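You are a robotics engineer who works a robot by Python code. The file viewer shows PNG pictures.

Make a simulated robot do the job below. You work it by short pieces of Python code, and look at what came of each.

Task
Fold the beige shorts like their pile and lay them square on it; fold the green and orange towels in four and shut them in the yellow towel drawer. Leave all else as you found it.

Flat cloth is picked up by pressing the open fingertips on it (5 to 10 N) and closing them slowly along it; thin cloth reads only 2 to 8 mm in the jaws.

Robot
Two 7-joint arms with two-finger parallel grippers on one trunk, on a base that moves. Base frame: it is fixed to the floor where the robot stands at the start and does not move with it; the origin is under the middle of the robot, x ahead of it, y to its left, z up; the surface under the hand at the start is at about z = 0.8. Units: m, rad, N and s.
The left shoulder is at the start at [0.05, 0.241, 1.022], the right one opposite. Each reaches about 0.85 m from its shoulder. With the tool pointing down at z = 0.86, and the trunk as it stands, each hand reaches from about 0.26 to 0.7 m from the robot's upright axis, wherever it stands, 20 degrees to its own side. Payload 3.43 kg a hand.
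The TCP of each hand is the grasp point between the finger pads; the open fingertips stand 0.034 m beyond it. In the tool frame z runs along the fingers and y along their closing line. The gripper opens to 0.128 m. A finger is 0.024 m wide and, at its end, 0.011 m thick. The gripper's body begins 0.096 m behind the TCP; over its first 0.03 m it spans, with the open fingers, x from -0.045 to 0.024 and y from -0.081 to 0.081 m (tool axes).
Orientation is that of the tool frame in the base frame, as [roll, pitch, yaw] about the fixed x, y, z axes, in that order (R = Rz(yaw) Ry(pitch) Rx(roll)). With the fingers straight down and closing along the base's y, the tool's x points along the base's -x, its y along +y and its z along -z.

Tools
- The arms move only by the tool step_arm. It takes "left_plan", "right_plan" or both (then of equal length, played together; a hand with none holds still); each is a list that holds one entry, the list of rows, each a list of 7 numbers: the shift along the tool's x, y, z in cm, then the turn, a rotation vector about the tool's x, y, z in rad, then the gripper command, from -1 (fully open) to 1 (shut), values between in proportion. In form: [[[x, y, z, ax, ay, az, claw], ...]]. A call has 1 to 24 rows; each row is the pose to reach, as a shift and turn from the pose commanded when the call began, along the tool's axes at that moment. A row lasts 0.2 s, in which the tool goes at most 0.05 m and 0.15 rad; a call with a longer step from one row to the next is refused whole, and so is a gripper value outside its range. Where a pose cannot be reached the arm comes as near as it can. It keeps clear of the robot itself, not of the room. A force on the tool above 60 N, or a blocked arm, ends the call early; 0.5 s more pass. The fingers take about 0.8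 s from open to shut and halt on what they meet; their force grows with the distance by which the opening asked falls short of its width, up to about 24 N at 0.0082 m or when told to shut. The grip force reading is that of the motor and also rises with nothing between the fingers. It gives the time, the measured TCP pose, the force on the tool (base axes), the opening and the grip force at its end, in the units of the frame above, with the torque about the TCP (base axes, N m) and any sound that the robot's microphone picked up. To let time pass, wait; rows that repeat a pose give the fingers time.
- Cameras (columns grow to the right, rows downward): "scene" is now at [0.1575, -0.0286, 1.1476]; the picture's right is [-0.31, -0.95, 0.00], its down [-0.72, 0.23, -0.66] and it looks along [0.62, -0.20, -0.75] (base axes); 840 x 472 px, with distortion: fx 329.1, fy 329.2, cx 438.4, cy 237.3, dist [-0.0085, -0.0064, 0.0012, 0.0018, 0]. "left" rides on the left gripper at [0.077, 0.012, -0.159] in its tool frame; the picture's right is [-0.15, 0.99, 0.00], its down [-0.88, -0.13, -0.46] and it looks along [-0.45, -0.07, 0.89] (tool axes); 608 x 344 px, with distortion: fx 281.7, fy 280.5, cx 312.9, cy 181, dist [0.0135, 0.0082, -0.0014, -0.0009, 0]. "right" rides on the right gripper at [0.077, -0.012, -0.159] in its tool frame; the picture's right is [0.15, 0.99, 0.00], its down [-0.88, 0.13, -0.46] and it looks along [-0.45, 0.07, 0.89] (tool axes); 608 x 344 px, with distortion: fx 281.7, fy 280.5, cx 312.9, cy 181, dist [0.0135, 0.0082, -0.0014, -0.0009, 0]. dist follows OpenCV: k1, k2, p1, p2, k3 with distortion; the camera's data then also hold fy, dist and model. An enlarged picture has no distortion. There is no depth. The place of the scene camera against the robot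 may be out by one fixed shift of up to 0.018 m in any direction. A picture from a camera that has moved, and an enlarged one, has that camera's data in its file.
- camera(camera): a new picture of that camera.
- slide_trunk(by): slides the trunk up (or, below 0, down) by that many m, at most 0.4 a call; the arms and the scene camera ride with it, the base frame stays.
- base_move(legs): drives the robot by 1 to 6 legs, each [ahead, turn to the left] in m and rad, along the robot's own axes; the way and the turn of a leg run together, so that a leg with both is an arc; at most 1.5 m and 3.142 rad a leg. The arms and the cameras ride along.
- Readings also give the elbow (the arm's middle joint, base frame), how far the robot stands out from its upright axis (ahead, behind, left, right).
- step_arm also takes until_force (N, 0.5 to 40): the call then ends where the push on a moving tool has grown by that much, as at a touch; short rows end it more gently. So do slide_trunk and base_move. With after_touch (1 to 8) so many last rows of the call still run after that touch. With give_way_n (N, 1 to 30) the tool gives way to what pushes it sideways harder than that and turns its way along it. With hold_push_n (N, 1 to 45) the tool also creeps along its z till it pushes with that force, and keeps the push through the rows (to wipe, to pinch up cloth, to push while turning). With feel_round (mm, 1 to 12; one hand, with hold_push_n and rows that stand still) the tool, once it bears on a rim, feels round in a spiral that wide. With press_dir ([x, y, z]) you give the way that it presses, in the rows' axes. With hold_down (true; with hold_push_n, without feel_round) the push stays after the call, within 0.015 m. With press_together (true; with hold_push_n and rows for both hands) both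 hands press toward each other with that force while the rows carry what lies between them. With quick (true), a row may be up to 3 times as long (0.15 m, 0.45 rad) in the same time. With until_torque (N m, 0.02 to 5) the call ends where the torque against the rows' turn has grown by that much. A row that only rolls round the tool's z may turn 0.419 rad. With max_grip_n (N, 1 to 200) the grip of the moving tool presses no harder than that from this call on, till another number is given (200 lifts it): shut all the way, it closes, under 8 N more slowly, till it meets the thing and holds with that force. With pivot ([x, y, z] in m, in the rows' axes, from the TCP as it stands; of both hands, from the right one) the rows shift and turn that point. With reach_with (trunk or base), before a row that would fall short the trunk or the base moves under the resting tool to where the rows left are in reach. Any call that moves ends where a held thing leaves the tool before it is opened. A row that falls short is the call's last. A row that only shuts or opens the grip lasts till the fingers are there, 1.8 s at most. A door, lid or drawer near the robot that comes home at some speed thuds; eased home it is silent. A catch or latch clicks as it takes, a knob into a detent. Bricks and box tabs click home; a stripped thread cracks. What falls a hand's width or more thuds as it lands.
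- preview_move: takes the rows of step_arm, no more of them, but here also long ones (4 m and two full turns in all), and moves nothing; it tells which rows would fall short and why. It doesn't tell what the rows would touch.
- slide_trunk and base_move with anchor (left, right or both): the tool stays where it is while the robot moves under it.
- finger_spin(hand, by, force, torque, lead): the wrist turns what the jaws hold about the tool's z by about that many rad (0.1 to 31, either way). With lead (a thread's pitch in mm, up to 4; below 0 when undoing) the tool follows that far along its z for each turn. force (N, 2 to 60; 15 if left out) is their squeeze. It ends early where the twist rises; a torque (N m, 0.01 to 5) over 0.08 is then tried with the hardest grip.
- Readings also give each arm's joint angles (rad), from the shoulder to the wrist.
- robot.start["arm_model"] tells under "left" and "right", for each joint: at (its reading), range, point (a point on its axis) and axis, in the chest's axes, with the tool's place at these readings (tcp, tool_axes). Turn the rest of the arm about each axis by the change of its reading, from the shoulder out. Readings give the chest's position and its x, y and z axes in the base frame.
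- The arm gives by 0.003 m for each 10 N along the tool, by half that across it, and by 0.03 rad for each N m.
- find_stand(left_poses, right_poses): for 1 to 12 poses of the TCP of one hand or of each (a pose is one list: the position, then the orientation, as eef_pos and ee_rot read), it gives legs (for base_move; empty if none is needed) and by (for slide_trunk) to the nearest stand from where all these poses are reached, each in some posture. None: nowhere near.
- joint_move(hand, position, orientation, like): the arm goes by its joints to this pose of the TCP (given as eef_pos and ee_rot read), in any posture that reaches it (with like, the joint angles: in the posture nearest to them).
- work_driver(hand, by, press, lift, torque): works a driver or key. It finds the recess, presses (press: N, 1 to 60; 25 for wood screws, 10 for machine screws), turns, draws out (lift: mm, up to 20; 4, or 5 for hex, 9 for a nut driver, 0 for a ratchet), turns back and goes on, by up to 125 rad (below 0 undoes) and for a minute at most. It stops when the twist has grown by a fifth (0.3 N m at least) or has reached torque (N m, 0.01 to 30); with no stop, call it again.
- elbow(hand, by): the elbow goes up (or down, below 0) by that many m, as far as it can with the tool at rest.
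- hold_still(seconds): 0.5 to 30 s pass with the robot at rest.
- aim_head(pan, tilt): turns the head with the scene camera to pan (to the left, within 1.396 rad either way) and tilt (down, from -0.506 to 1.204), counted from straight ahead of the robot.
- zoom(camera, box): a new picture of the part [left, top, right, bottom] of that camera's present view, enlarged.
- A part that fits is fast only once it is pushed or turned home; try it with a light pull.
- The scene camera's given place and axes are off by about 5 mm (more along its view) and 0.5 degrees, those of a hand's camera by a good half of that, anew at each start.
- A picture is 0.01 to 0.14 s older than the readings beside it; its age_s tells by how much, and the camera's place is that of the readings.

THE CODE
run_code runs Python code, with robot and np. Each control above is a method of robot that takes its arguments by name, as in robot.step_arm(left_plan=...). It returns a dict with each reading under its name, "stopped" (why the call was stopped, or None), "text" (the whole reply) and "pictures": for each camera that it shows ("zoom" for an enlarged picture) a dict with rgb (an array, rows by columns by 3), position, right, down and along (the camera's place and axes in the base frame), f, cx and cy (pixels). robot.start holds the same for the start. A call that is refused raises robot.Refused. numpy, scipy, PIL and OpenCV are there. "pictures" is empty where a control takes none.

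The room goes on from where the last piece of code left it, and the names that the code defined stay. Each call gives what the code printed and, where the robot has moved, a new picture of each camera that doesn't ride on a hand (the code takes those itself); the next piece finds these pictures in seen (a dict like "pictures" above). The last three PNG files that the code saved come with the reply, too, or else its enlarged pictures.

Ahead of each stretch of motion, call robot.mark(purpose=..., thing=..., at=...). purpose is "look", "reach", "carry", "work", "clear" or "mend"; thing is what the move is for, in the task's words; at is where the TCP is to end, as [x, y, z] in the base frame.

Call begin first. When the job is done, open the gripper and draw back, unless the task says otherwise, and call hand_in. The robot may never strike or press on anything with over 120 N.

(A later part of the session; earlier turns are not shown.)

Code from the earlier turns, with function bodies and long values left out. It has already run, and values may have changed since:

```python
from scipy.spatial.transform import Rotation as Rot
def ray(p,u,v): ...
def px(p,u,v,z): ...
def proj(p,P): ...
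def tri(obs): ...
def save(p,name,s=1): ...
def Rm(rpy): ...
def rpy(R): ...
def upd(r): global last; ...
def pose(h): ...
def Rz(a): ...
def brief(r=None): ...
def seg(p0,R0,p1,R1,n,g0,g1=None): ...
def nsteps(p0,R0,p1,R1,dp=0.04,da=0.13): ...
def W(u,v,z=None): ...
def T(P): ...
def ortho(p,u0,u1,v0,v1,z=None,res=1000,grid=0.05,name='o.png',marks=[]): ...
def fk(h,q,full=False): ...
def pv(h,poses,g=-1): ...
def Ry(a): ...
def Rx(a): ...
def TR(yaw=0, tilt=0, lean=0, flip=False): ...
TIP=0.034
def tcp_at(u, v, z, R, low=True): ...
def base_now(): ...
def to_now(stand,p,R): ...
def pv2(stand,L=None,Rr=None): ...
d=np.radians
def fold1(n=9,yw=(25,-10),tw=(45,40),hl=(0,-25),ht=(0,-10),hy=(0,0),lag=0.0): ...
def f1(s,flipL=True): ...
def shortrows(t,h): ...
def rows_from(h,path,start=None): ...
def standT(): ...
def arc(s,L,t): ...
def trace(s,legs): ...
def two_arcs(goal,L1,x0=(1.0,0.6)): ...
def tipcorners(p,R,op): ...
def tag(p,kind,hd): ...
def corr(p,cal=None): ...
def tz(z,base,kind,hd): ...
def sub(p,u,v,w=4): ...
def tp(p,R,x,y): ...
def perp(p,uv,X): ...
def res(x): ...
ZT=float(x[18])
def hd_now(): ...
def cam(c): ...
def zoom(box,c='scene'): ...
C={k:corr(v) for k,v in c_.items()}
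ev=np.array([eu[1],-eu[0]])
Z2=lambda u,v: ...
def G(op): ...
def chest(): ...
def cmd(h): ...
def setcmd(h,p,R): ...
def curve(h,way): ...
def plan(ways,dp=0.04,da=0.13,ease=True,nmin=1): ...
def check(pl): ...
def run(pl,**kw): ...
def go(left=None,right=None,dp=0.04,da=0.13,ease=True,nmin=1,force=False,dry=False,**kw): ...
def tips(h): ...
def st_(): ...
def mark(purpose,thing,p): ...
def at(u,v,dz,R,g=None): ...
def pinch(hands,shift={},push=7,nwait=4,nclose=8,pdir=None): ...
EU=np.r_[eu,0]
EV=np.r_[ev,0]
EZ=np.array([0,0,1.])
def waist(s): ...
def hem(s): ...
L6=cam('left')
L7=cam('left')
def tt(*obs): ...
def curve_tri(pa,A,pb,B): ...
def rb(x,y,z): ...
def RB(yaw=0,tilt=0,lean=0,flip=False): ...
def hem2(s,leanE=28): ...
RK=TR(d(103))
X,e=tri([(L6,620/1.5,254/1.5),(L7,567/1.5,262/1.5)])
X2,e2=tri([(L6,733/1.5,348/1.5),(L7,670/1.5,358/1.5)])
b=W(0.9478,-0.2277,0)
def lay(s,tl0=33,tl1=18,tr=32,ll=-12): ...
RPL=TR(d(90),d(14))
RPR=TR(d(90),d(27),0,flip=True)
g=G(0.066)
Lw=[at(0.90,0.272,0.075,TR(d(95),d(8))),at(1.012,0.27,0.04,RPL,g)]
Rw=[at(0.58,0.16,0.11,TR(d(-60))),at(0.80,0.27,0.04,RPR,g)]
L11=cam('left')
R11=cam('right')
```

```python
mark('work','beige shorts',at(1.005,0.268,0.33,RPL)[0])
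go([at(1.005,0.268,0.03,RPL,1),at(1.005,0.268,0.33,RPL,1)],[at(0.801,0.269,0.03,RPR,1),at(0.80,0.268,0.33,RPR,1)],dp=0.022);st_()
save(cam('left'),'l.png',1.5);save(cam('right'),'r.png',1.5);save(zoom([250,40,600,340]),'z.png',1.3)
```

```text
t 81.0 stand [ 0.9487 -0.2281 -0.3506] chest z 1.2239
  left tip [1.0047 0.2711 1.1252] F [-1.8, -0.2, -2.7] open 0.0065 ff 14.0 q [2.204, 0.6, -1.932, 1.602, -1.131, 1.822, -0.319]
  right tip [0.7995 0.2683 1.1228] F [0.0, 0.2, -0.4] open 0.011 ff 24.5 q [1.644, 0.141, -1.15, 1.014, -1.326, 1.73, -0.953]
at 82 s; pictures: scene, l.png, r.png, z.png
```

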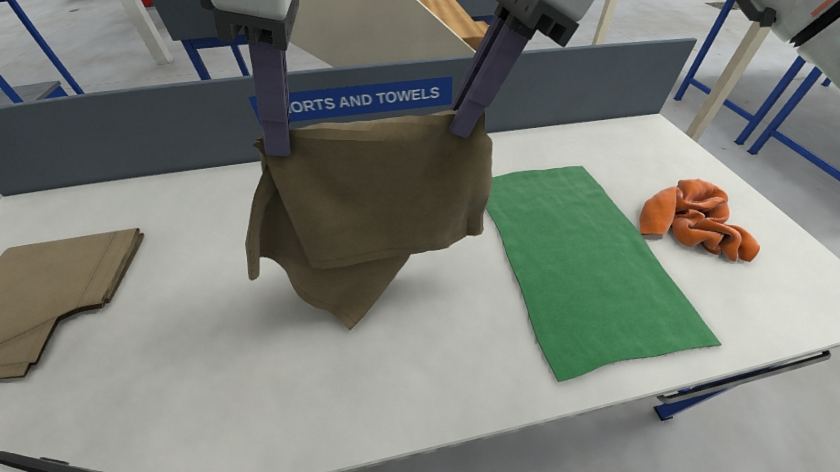

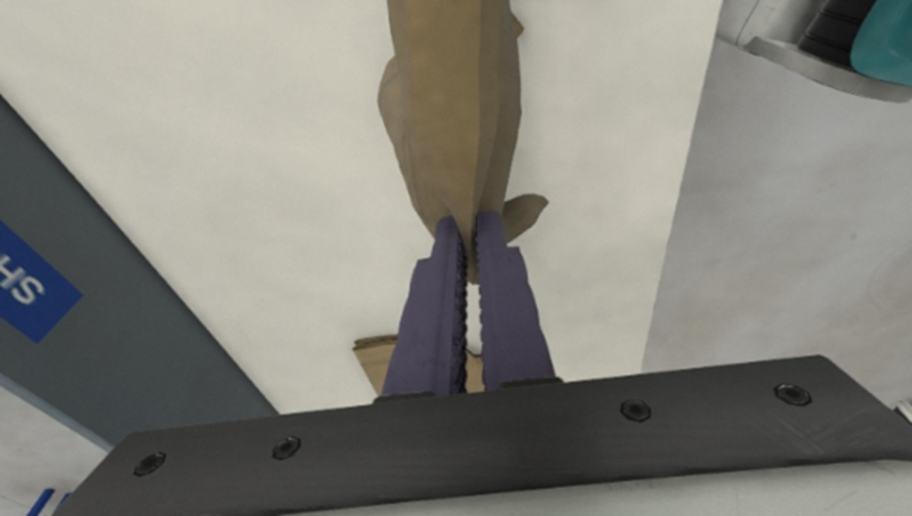

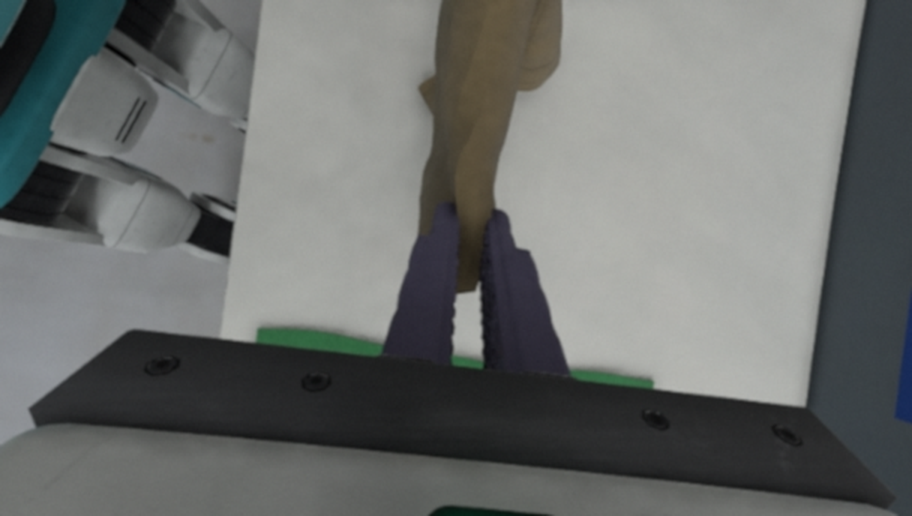

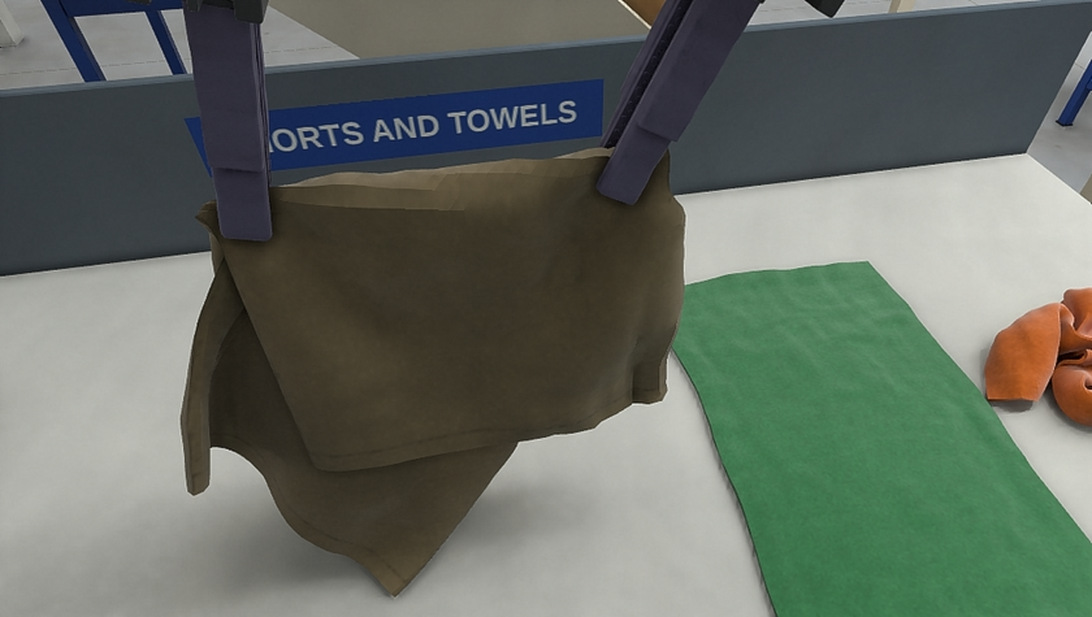

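```python
L12=cam('left');R12=cam('right');Z12=zoom([250,40,600,340]);k=1.3
tt((Z12,395/k,597/k),(R12,420/1.5,88/1.5),(L12,522/1.5,27/1.5))
tt((Z12,197/k,492/k),(L12,547/1.5,200/1.5))
for uv in [(320,470),(665,400),(515,443),(212,445),(260,470)]:
    o,dd=ray(Z12,uv[0]/k,uv[1]/k);P=o+dd*((0.265-T(o)[1])/(dd[:2]@ev));print(uv,T(P)-[0,0,ZT])
save(zoom([230,130,430,340]),'a.png',1.5);save(zoom([200,0,420,200],'left'),'b.png',1.3);save(zoom([220,0,440,200],'right'),'c.png',1.3)
```

```text
[1.0059 0.201  0.0045] [0.0053 0.0019 0.0035]
[1.0991 0.2089 0.1831] [0.0004 0.0004]
(320, 470) [1.0446 0.265  0.1144]
(665, 400) [0.7652 0.265  0.131 ]
(515, 443) [0.891  0.265  0.1075]
(212, 445) [1.1059 0.265  0.1631]
(260, 470) [1.0856 0.265  0.1264]
at 85 s; pictures: a.png, b.png, c.png
```

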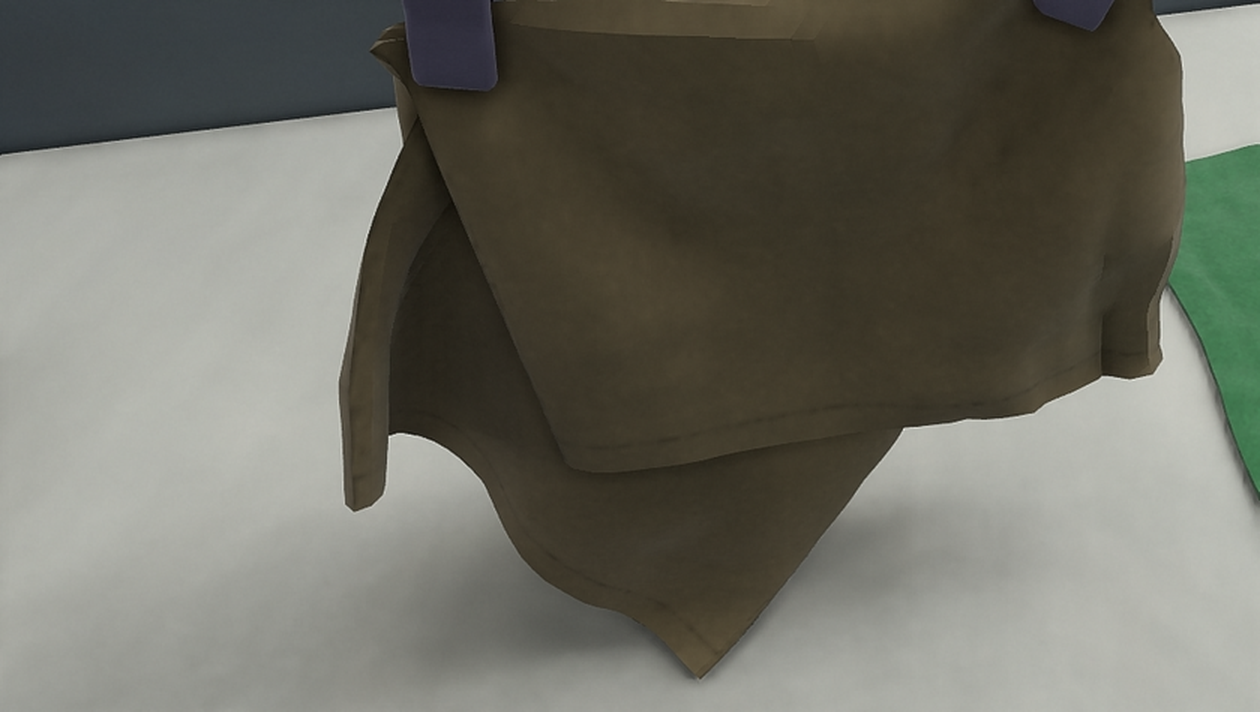

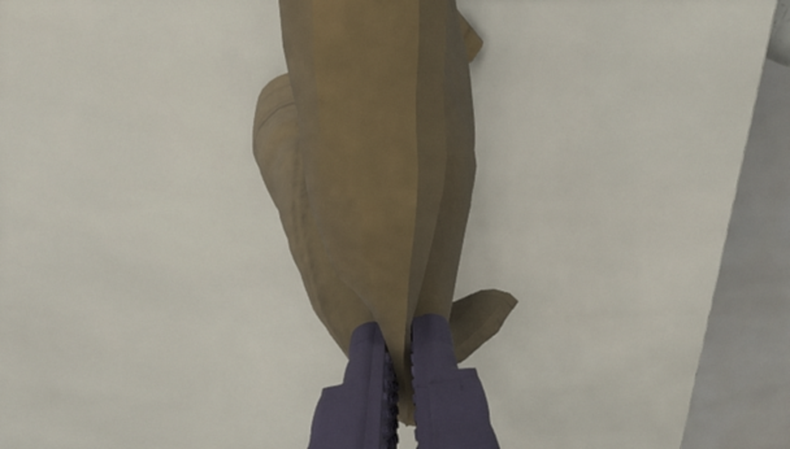

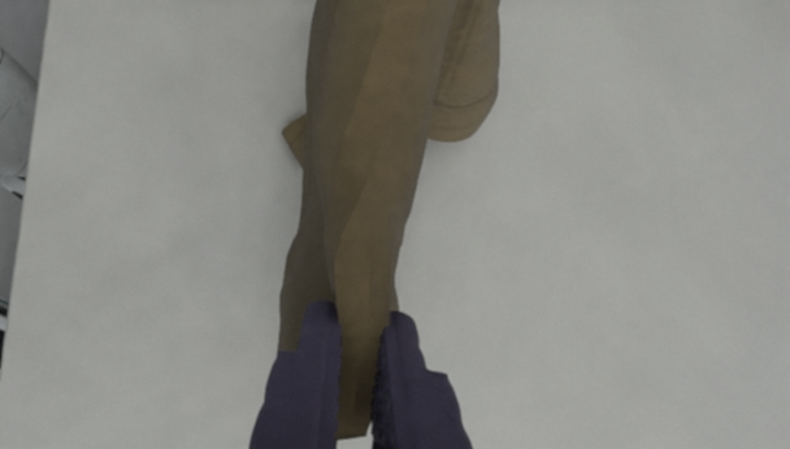

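```python
ZL=zoom([200,0,420,200],'left');ZR=zoom([220,0,440,200],'right')
tt((ZL,270/1.3,80/1.3),(ZR,470/1.3,138/1.3))
tt((ZL,254/1.3,140/1.3),(ZR,497/1.3,92/1.3))
for uv in [(254,140),(270,80),(285,75)]:
    print([T(px(ZL,uv[0]/1.3,uv[1]/1.3,ZT+z))[:2] for z in (0.06,0.11)])
for uv in [(497,92),(470,138),(430,138)]:
    print([T(px(ZR,uv[0]/1.3,uv[1]/1.3,ZT+z))[:2] for z in (0.06,0.11)])
a=zoom([420,90,510,250]);im=np.clip((a['rgb']/255.)**0.6*255,0,255).astype(np.uint8);save(im,'a.png',1.5)
a=zoom([280,100,350,220],'right');save(a,'b.png',1.5)
a=zoom([240,100,500,340]);im=np.clip((a['rgb']/255.)**0.55*255,0,255).astype(np.uint8);save(im,'c.png',1.6)
```

```text
[0.9886 0.3392 0.0791] [0.0027 0.0027]
[1.016  0.3529 0.0951] [0.0006 0.0006]
[array([1.0265, 0.3603]), array([1.0114, 0.3489])]
[array([0.9928, 0.3399]), array([0.9815, 0.3308])]
[array([0.9914, 0.3299]), array([0.9803, 0.322 ])]
[array([1.0343, 0.361 ]), array([1.0084, 0.3503])]
[array([0.9972, 0.3454]), array([0.9752, 0.3363])]
[array([0.9926, 0.3155]), array([0.9711, 0.3096])]
at 85 s; pictures: a.png, b.png, c.png
```

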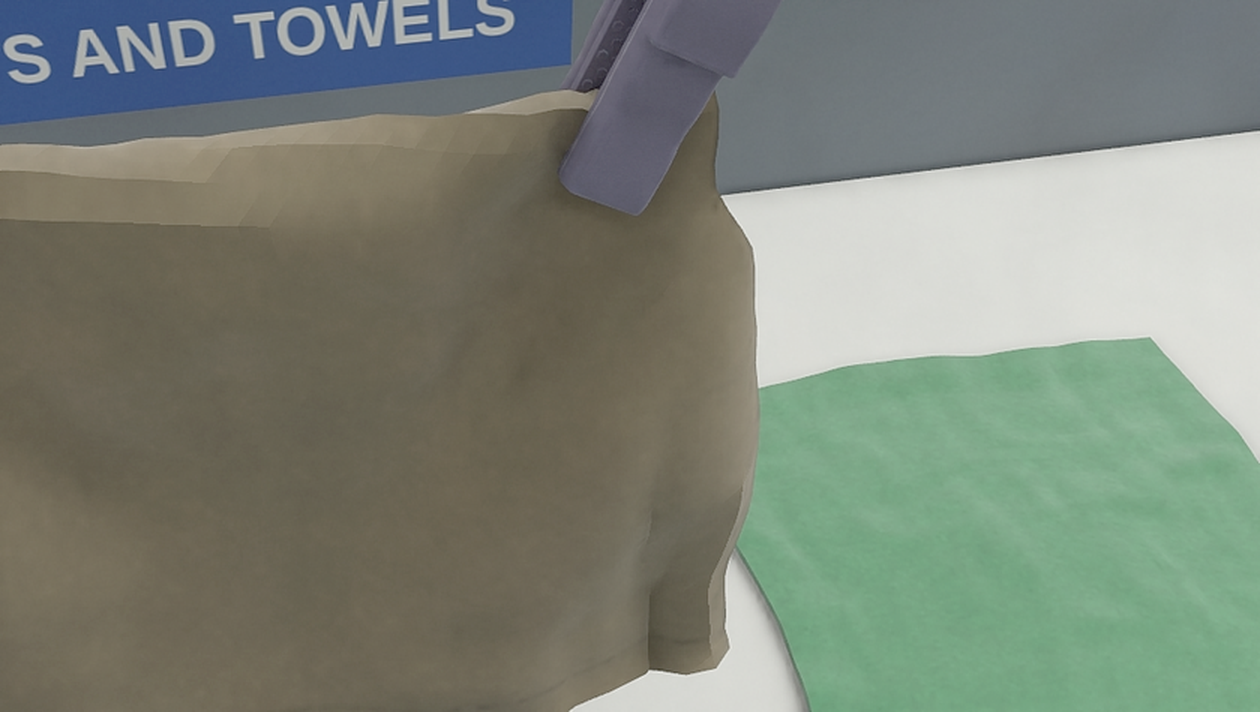

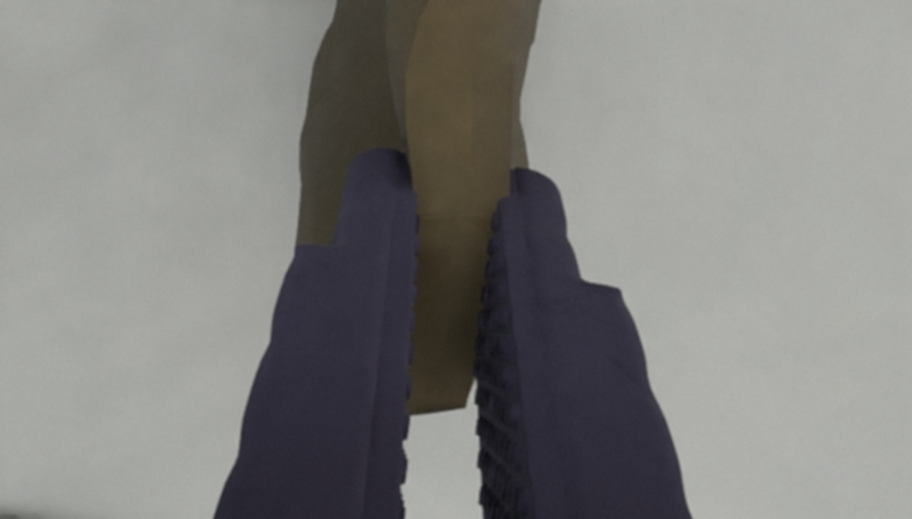

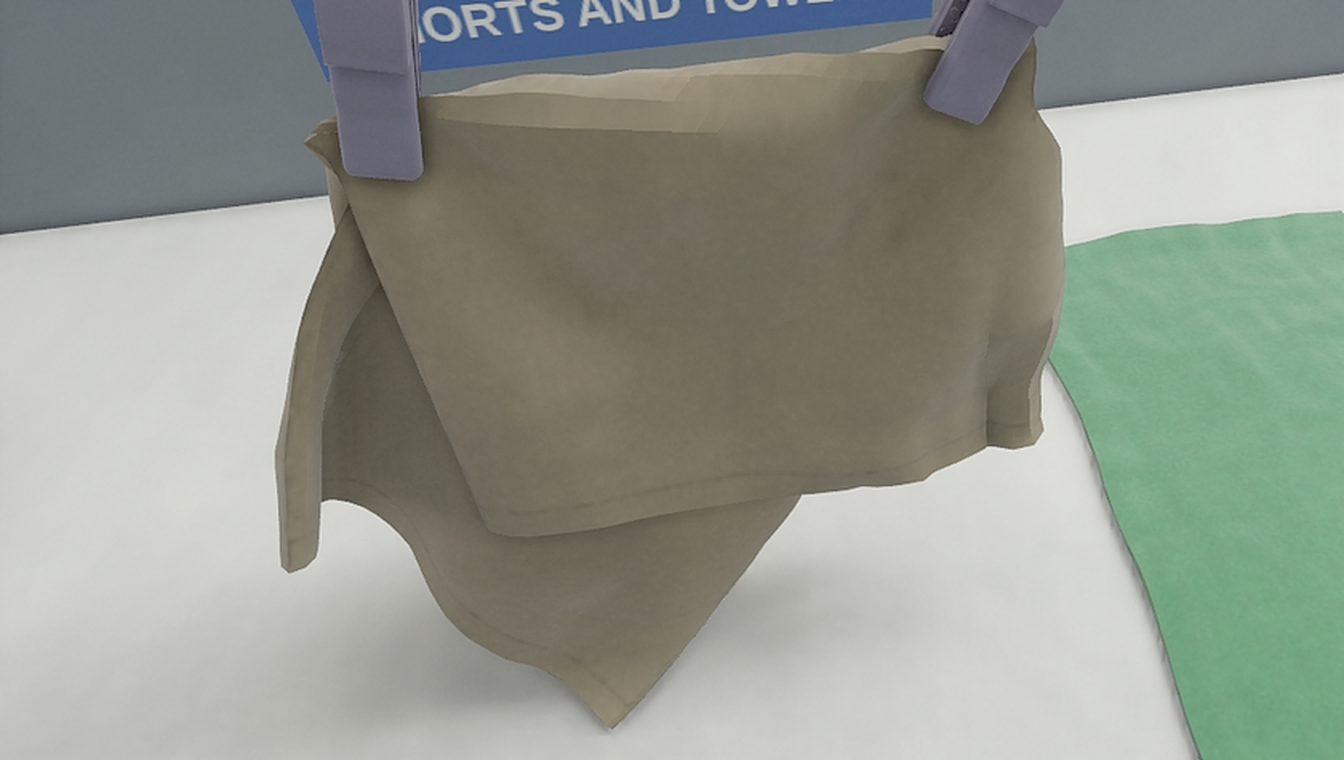

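```python
def RF(f,c):
    # tool pose from finger direction f and camera side c, both in table axes (u,v,z)
    f=f[0]*EU+f[1]*EV+f[2]*EZ;c=c[0]*EU+c[1]*EV+c[2]*EZ
    z=f/np.linalg.norm(f);x=c-z*(c@z);x/=np.linalg.norm(x);return np.stack([x,np.cross(z,x),z],1)
def tipat(u,v,dz,R,g=None): return (W(u,v,ZT+dz)-R[:,2]*TIP,R,g)
def Ru(a): return Rot.from_rotvec(EU*a).as_matrix()
def Rv(a): return Rot.from_rotvec(EV*a).as_matrix()
print((Ru(0.3)@np.array([0,0,-1.]))@EV,(Rv(0.3)@np.array([0,0,-1.]))@EU)
stand=tuple(arc(standT(),-0.29,d(20)));print(stand)
def beta(v,H,lean):
    Q=Ru(-d(lean));return tipat(1.11,v,H,Q@RPL),tipat(0.905,v,H,Q@RPR)
P=[beta(-0.1,0.3,0),beta(-0.1,0.17,0),beta(0.08,0.13,8),beta(0.2,0.035,28)]
print(pv2(stand,[p[0][:2] for p in P],[p[1][:2] for p in P])[:600])
def edge(yaw,pitch): return RF((np.sin(d(yaw))*np.cos(d(pitch)),np.cos(d(yaw))*np.cos(d(pitch)),-np.sin(d(pitch))),(1,0,0))
def slay(u,H,tl=28,tr=55,lean=0):
    Q=Rv(d(lean));return tipat(u,0.505,H,Q@TR(0,d(tl),flip=True)),tipat(u,0.36,H,Q@TR(0,d(tr),flip=True))
for sd in [(1.53,-0.19,0),(1.55,-0.19,0),(1.55,-0.21,d(-5))]:
  for tl,tr in [(35,60),(42,68)]:
    P=[slay(1.5,0.47,tl,tr),slay(1.6,0.38,tl,tr),slay(1.72,0.27,tl,tr),slay(1.6,0.2,tl,tr),slay(1.47,0.05,tl,tr,10)]
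    l0=[(W(sd[0]+0.2,0.3,1.2),TR(sd[2]+d(135)))];r0=[(W(sd[0]-0.2,0.25,1.2),TR(sd[2]-d(120),d(-20)))]
    print(sd,tl,tr,pv2(sd,l0+[p[0][:2] for p in P],r0+[p[1][:2] for p in P])[:700])
```

```text
-0.29552020666133955 0.29552020666133955
(np.float64(0.9992539515598678), np.float64(-0.5121688445373056), np.float64(-0.001573982022347431))
every row is in reach
(1.53, -0.19, 0) 35 60 left hand would fall short: row 2, 6 (row 2: the arm would meet the robot's body; short by 0.019 m and 0.052 rad; no clear posture reaches the last pose from here; it does with the base 0.1 m ahead and 0.0 to the left; it does with the tool turned by [-0.454, -0.035, -0.279] rad about the base axes; with reach_with the robot looks for a place from which the rows are in reach)
right hand would fall short: row 4, 6 (row 4: the arm would meet the robot's body; short by 0.031 m and 0.0 rad; another posture of the arm reaches the last pose; with reach_with the robot looks for a place from which the rows are in reach)
(1.53, -0.19, 0) 42 68 left hand would fall short: row 6 (row 6: the arm would meet the robot's body; short by 0.01 m and 0.017 rad; the last pose is in reach with the trunk moved by -0.05 m; with reach_with the robot looks for a place from which the rows are in reach)
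right hand would fall short: row 4, 6 (row 4: the arm would meet the robot's body; short by 0.041 m and 0.0 rad; another posture of the arm reaches the last pose; with reach_with the robot looks for a place from which the rows are in reach)
(1.55, -0.19, 0) 35 60 left hand would fall short: row 2, 6 (row 2: the arm would meet the robot's body; short by 0.036 m and 0.105 rad; no clear posture reaches the last pose from here; it does with the base 0.1 m ahead and 0.0 to the left; it does with the tool turned by [-0.454, -0.035, -0.279] rad about the base axes; with reach_with the robot looks for a place from which the rows are in reach)
right hand would fall short: row 6 (row 6: joint 3, 5 at its end (1 is at the shoulder); short by 0.029 m and 0.035 rad; another posture of the arm reaches the last pose; with reach_with the robot looks for a place from which the rows are in reach)
(1.55, -0.19, 0) 42 68 left hand would fall short: row 6 (row 6: the arm would meet the robot's body; short by 0.03 m and 0.035 rad; the last pose is in reach with the trunk moved by -0.1 m; with reach_with the robot looks for a place from which the rows are in reach)
right hand would fall short: row 4, 6 (row 4: the arm would meet the robot's body; short by 0.009 m and 0.0 rad; another posture of the arm reaches the last pose; with reach_with the robot looks for a place from which the rows are in reach)
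(1.55, -0.21, np.float64(-0.08726646259971647)) 35 60 left hand would fall short: row 2, 6 (row 2: the arm would meet the robot's body; short by 0.022 m and 0.07 rad; no clear posture reaches the last pose from here; it does with the base 0.1 m ahead and 0.0 to the left; it does with the tool turned by [-0.436, -0.07, -0.279] rad about the base axes; with reach_with the robot looks for a place from which the rows are in reach)
right hand would fall short: row 4, 6 (row 4: the arm would meet the robot's body; short by 0.038 m and 0.0 rad; another posture of the arm reaches the last pose; with reach_with the robot looks for a place from which the rows are in reach)
(1.55, -0.21, np.float64(-0.08726646259971647)) 42 68 left hand would fall short: row 6 (row 6: the arm would meet the robot's body; short by 0.008 m and 0.0 rad; no clear posture reaches the last pose from here; it does with the base 0.1 m ahead and 0.0 to the left; it does with the tool turned by [-0.209, -0.052, -0.157] rad about the base axes; with reach_with the robot looks for a place from which the rows are in reach)
right hand would fall short: row 4, 6 (row 4: the arm would meet the robot's body; short by 0.041 m and 0.0 rad; another posture of the arm reaches the last pose; with reach_with the robot looks for a place from which the rows are in reach)
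at 85 s; pictures: scene
```

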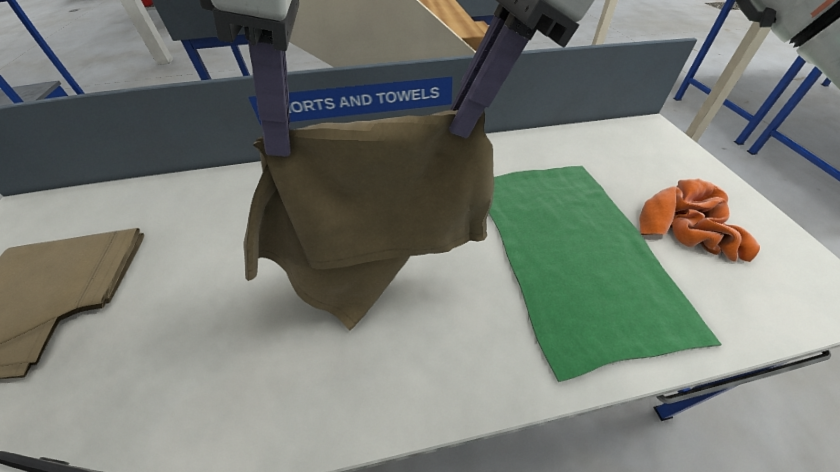

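```python
mark('mend','beige shorts',beta(-0.1,0.19,0)[0][0])
r=upd(robot.base_move(legs=[[-0.29,float(d(20))]]));print(r['stopped']);st_()
P=[beta(-0.095,0.27,0),beta(-0.10,0.18,0)]
go([p[0] for p in P],[p[1] for p in P],dp=0.025);st_()
save(cam('left'),'l.png',1.5);save(cam('right'),'r.png',1.5)
```

```text
None
t 87.2 stand [ 0.9972 -0.5073 -0.0186] chest z 1.2239
  left tip [ 1.2197 -0.0569  1.1251] F [-1.1, -0.8, -1.2] open 0.0065 ff 13.5 q [2.203, 0.6, -1.93, 1.6, -1.133, 1.824, -0.319]
  right tip [1.0253 0.0085 1.1224] F [-1.9, 1.4, -0.9] open 0.0106 ff 22.6 q [1.644, 0.141, -1.15, 1.016, -1.326, 1.728, -0.951]
t 89.9 stand [ 0.9971 -0.5074 -0.0186] chest z 1.223
  left tip [ 1.0978 -0.1008  0.9755] F [0.0, -0.3, 0.1] open 0.0063 ff 13.8 q [1.972, 0.332, -1.972, 1.824, -1.297, 1.48, -0.187]
  right tip [ 0.8945 -0.1001  0.9735] F [0.1, 0.2, -0.8] open 0.0106 ff 23.1 q [1.218, 0.852, -1.155, 2.009, -1.501, 1.381, -0.492]
at 90 s; pictures: scene, l.png, r.png
```

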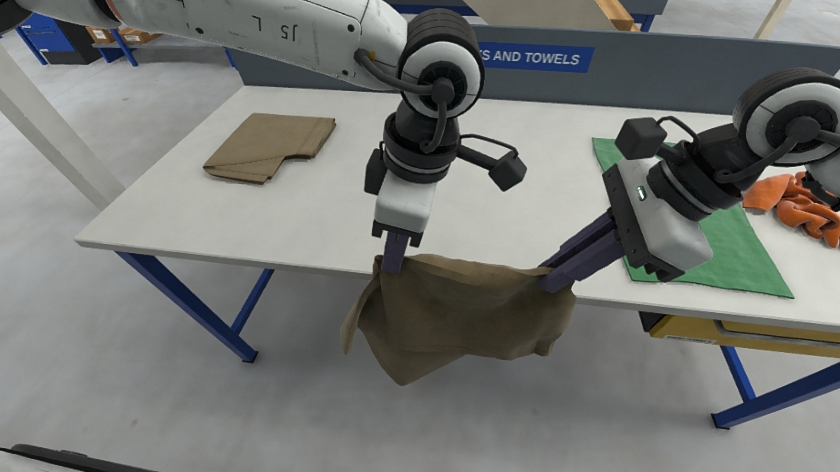

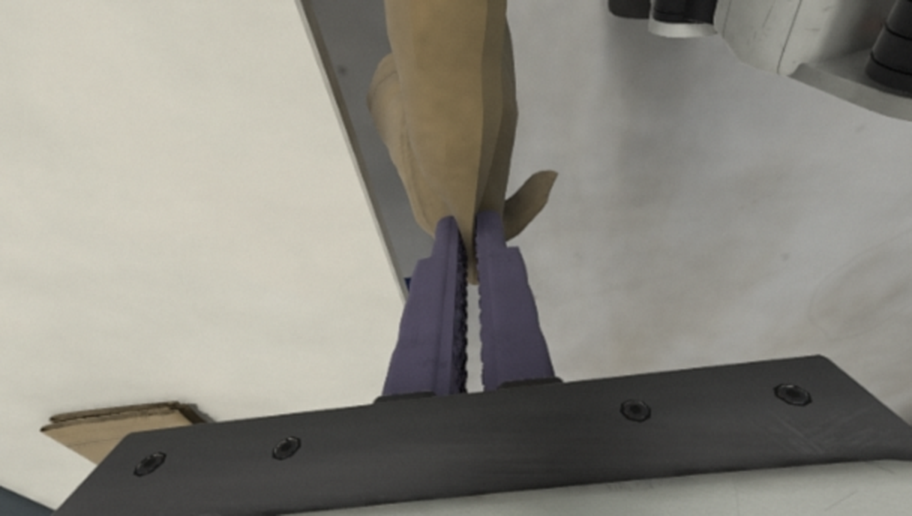

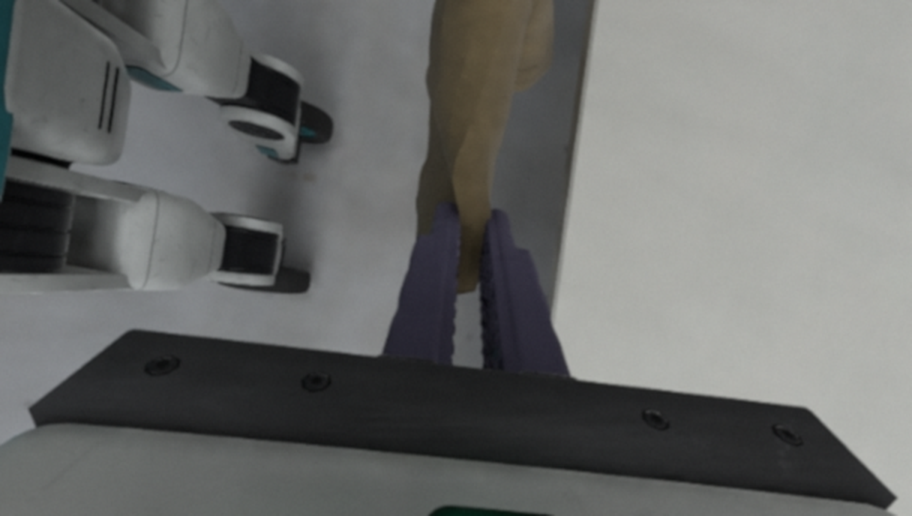

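```python
P=[beta(0.0,0.165,0),beta(0.09,0.12,10),beta(0.17,0.04,24)]
mark('mend','beige shorts',P[-1][0][0])
go([p[0] for p in P],[p[1] for p in P],dp=0.022);st_()
save(cam('left'),'l.png',1.5);save(cam('right'),'r.png',1.5);save(zoom([320,150,580,340]),'z.png',1.5)
```

```text
t 93.4 stand [ 0.9971 -0.5074 -0.0186] chest z 1.223
  left tip [1.0981 0.1702 0.8362] F [-3.0, -0.7, 1.4] open 0.0065 ff 14.1 q [1.536, 0.014, -2.142, 0.859, -1.738, 1.072, -0.483]
  right tip [0.8946 0.1721 0.8345] F [-0.2, 3.0, 0.4] open 0.0108 ff 23.7 q [1.105, 0.396, -1.206, 0.981, -1.74, 0.904, -1.269]
at 94 s; pictures: scene, l.png, r.png, z.png
```

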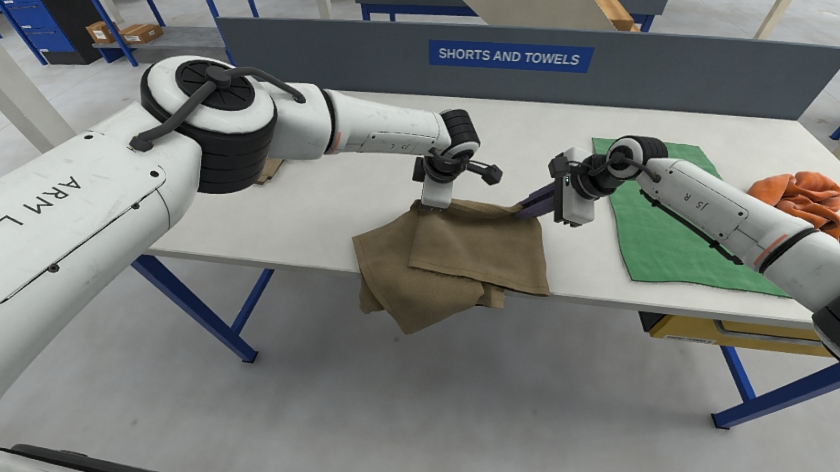

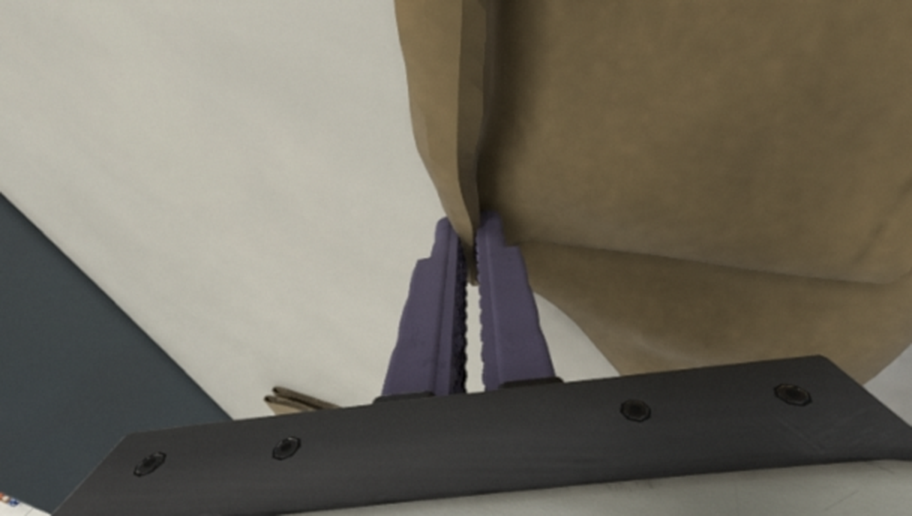

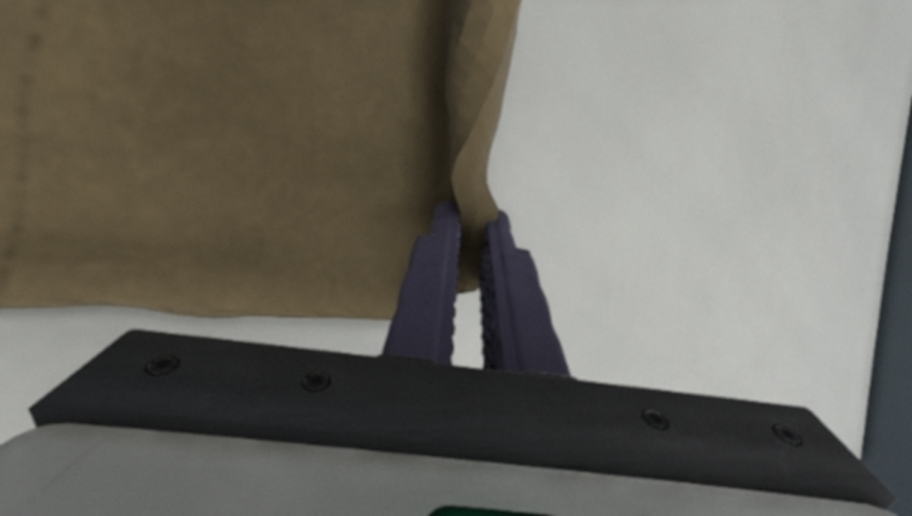

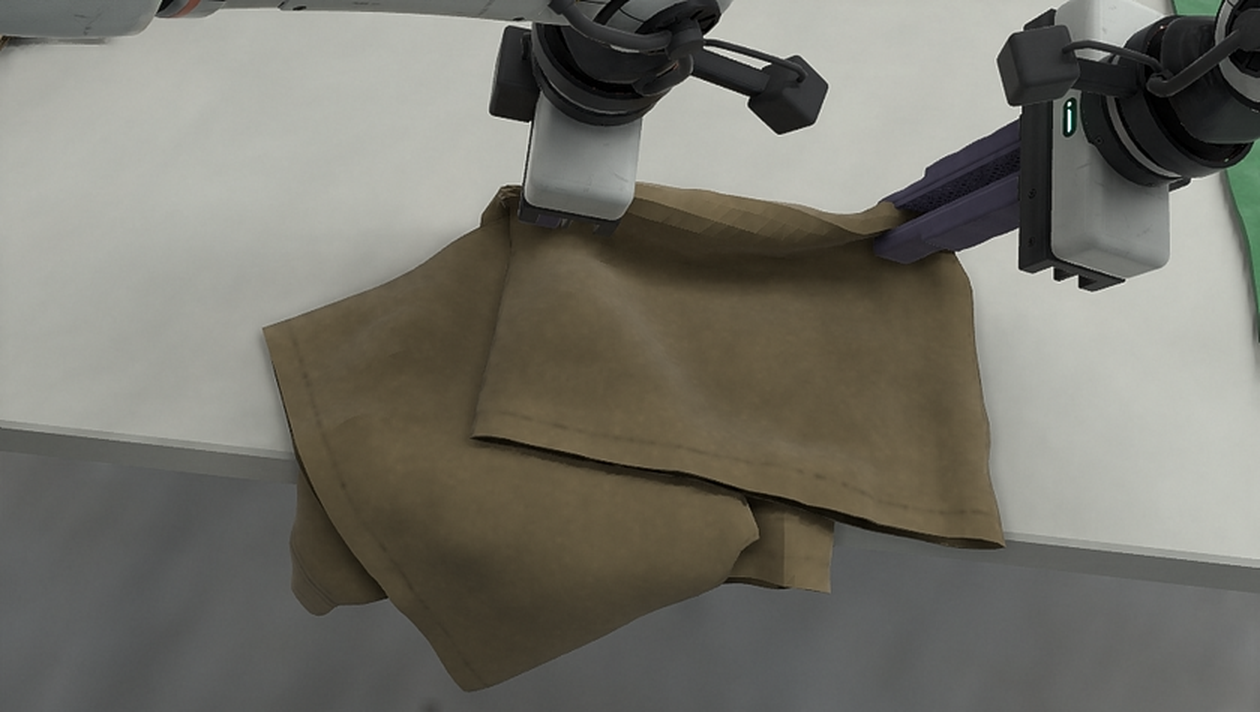

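```python
Z13=zoom([320,150,580,340]);a=zoom([450,270,520,320]);b=zoom([340,260,420,325])
br=lambda p,g=0.7:np.clip((p['rgb']/255.)**g*255,0,255).astype(np.uint8)
save(br(a),'a.png');save(br(b),'b.png')
ortho(Z13,0.8,1.35,-0.2,0.25,z=ZT+0.005,res=1800,name='o.png')
```

```text
at 95 s; pictures: a.png, b.png, o.png
```

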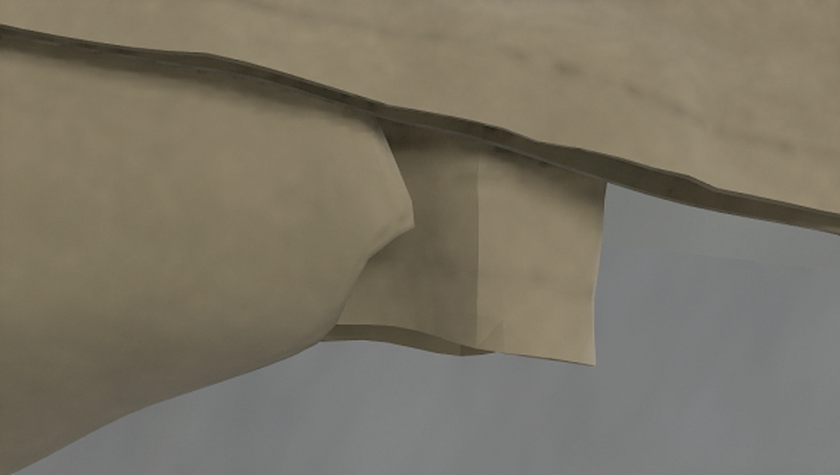

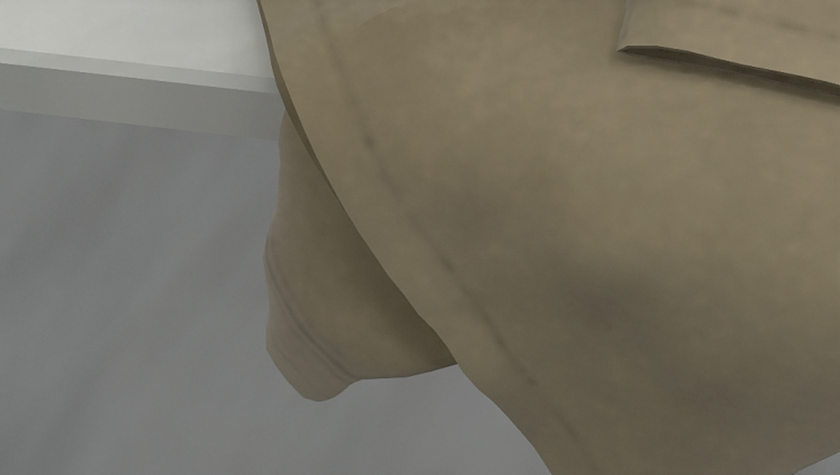

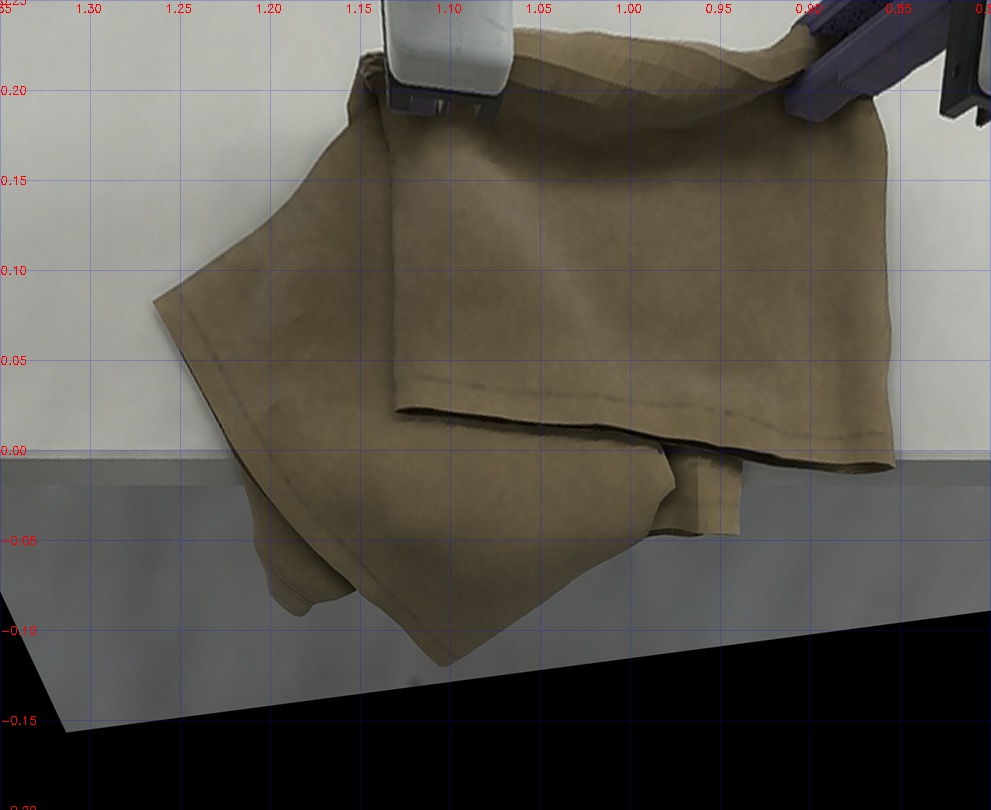

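```python
Ql=Ru(-d(33));Qr=Ru(-d(26))
l=tipat(1.10,0.232,0.035,Ql@RPL,1);r_=tipat(0.91,0.186,0.03,Qr@RPR,1)
mark('mend','beige shorts',l[0])
go([l],[r_],dp=0.015);st_()
Z14=zoom([320,150,580,340]);save(br(Z14,0.85),'z.png',1.5);ortho(Z14,0.8,1.35,-0.2,0.25,z=ZT+0.005,res=1800,name='o.png')
```

```text
t 96.1 stand [ 0.9971 -0.5074 -0.0186] chest z 1.223
  left tip [1.0881 0.2324 0.8323] F [-2.2, -1.5, 0.3] open 0.0061 ff 12.7 q [1.4, -0.147, -2.149, 0.459, -1.796, 0.932, -0.578]
  right tip [0.8997 0.1881 0.8242] F [-1.5, 2.7, -0.7] open 0.0108 ff 23.4 q [1.1, 0.337, -1.196, 0.871, -1.728, 0.857, -1.349]
at 96 s; pictures: scene, z.png, o.png
```

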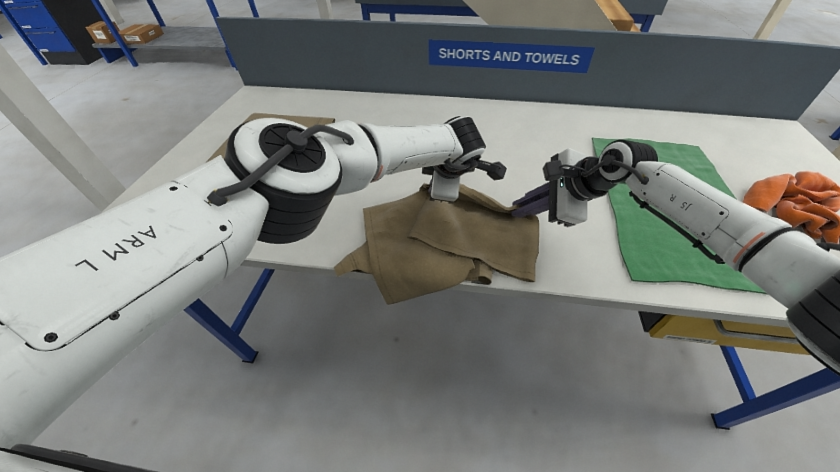

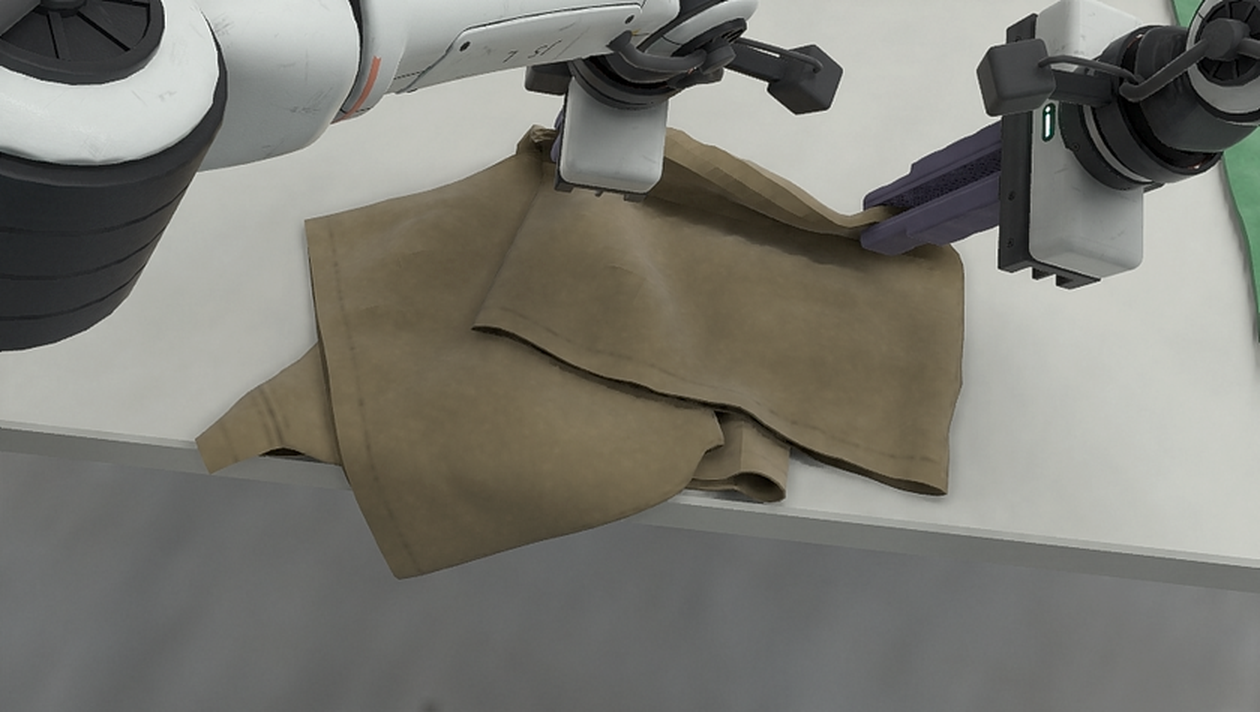

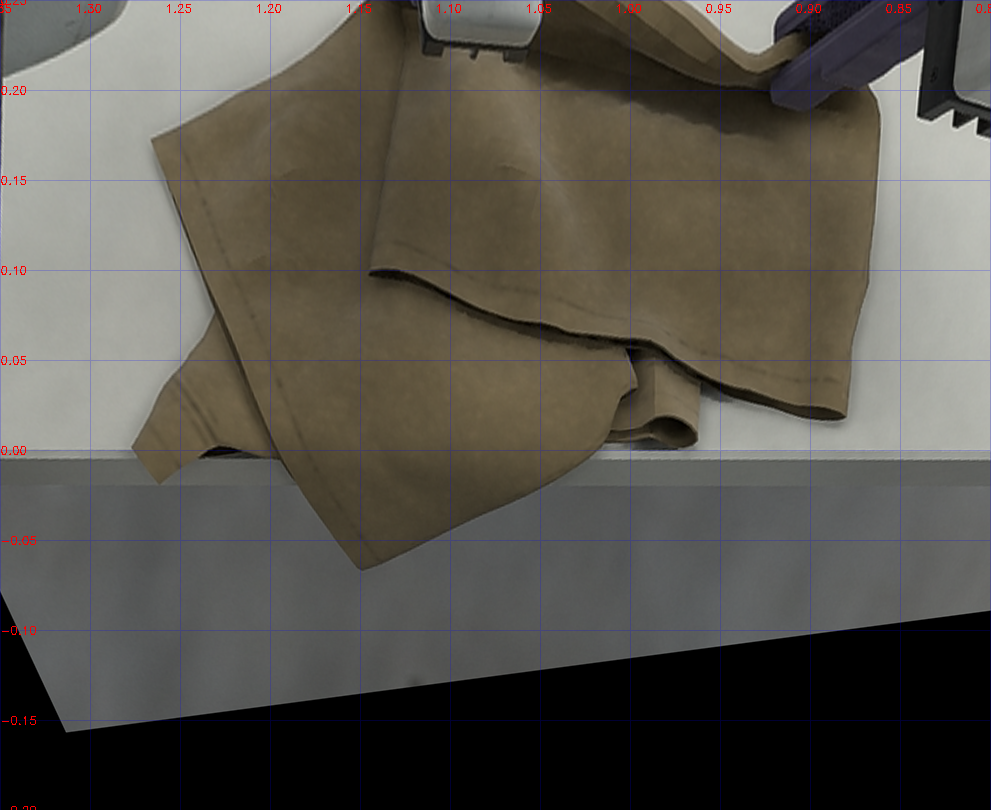

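```python
GL=TR(d(-45),d(35),flip=True);GR=TR(0,d(35))
def lay2(s):
    u=1.40-0.445*s;H=0.46-0.44*s
    Rl=TR(d(50-10*s),d(45-45*s),flip=True);Rr=TR(d(48+10*s),d(72-47*s))
    return tipat(u,0.075,H,Rl),tipat(u,0.425,H,Rr)
for sd in [(1.04,-0.2,d(8)),(1.04,-0.22,d(15)),(1.06,-0.2,d(8))]:
    P=[lay2(s) for s in np.linspace(0,1,7)]
    l0=[(W(sd[0]+0.25,0.25,1.2),TR(sd[2]-d(10),d(30),flip=True))];r0=[(W(sd[0]-0.1,0.3,1.2),TR(sd[2],d(40)))]
    print(sd,pv2(sd,l0+[p[0][:2] for p in P],r0+[p[1][:2] for p in P])[:700])
pl_,Rl_=cmd('left');pr_,Rr_=cmd('right');g=G(0.045)
Lw=[(pl_+0.004*EZ,Rl_,G(0.04)),(pl_+0.06*EZ-0.03*EV,Rl_,G(0.04)),at(1.22,0.07,0.11,TR(d(-60),d(20),flip=True),g),at(1.285,-0.03,0.05,GL,G(0.06))]
Rw=[(pr_+0.004*EZ,Rr_,G(0.04)),(pr_+0.06*EZ-0.025*EV-0.02*EU,Rr_,G(0.04)),at(0.91,0.07,0.11,TR(d(-45),d(15)),g),at(0.972,-0.03,0.05,GR,g)]
go(Lw,Rw,dry=True)
```

```text
(1.04, -0.2, np.float64(0.13962634015954636)) right hand would fall short: row 7, 8 (row 7: joint 7 at its end (1 is at the shoulder); short by 0.045 m and 0.07 rad; another posture of the arm reaches the last pose; with reach_with the robot looks for a place from which the rows are in reach)
(1.04, -0.22, np.float64(0.2617993877991494)) left hand would fall short: row 8 (row 8: the arm would meet the robot's body; short by 0.044 m and 0.07 rad; the last pose is in reach with the trunk moved by -0.05 m; with reach_with the robot looks for a place from which the rows are in reach)
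right hand would fall short: row 7, 8 (row 7: joint 7 at its end (1 is at the shoulder); short by 0.04 m and 0.07 rad; another posture of the arm reaches the last pose; with reach_with the robot looks for a place from which the rows are in reach)
(1.06, -0.2, np.float64(0.13962634015954636)) left hand would fall short: row 8 (row 8: the arm would meet the robot's body; short by 0.034 m and 0.052 rad; another posture of the arm reaches the last pose; with reach_with the robot looks for a place from which the rows are in reach)
right hand would fall short: row 7, 8 (row 7: joint 7 at its end (1 is at the shoulder); short by 0.059 m and 0.087 rad; another posture of the arm reaches the last pose; with reach_with the robot looks for a place from which the rows are in reach)
22 rows: every row is in reach
at 100 s; pictures: scene
```

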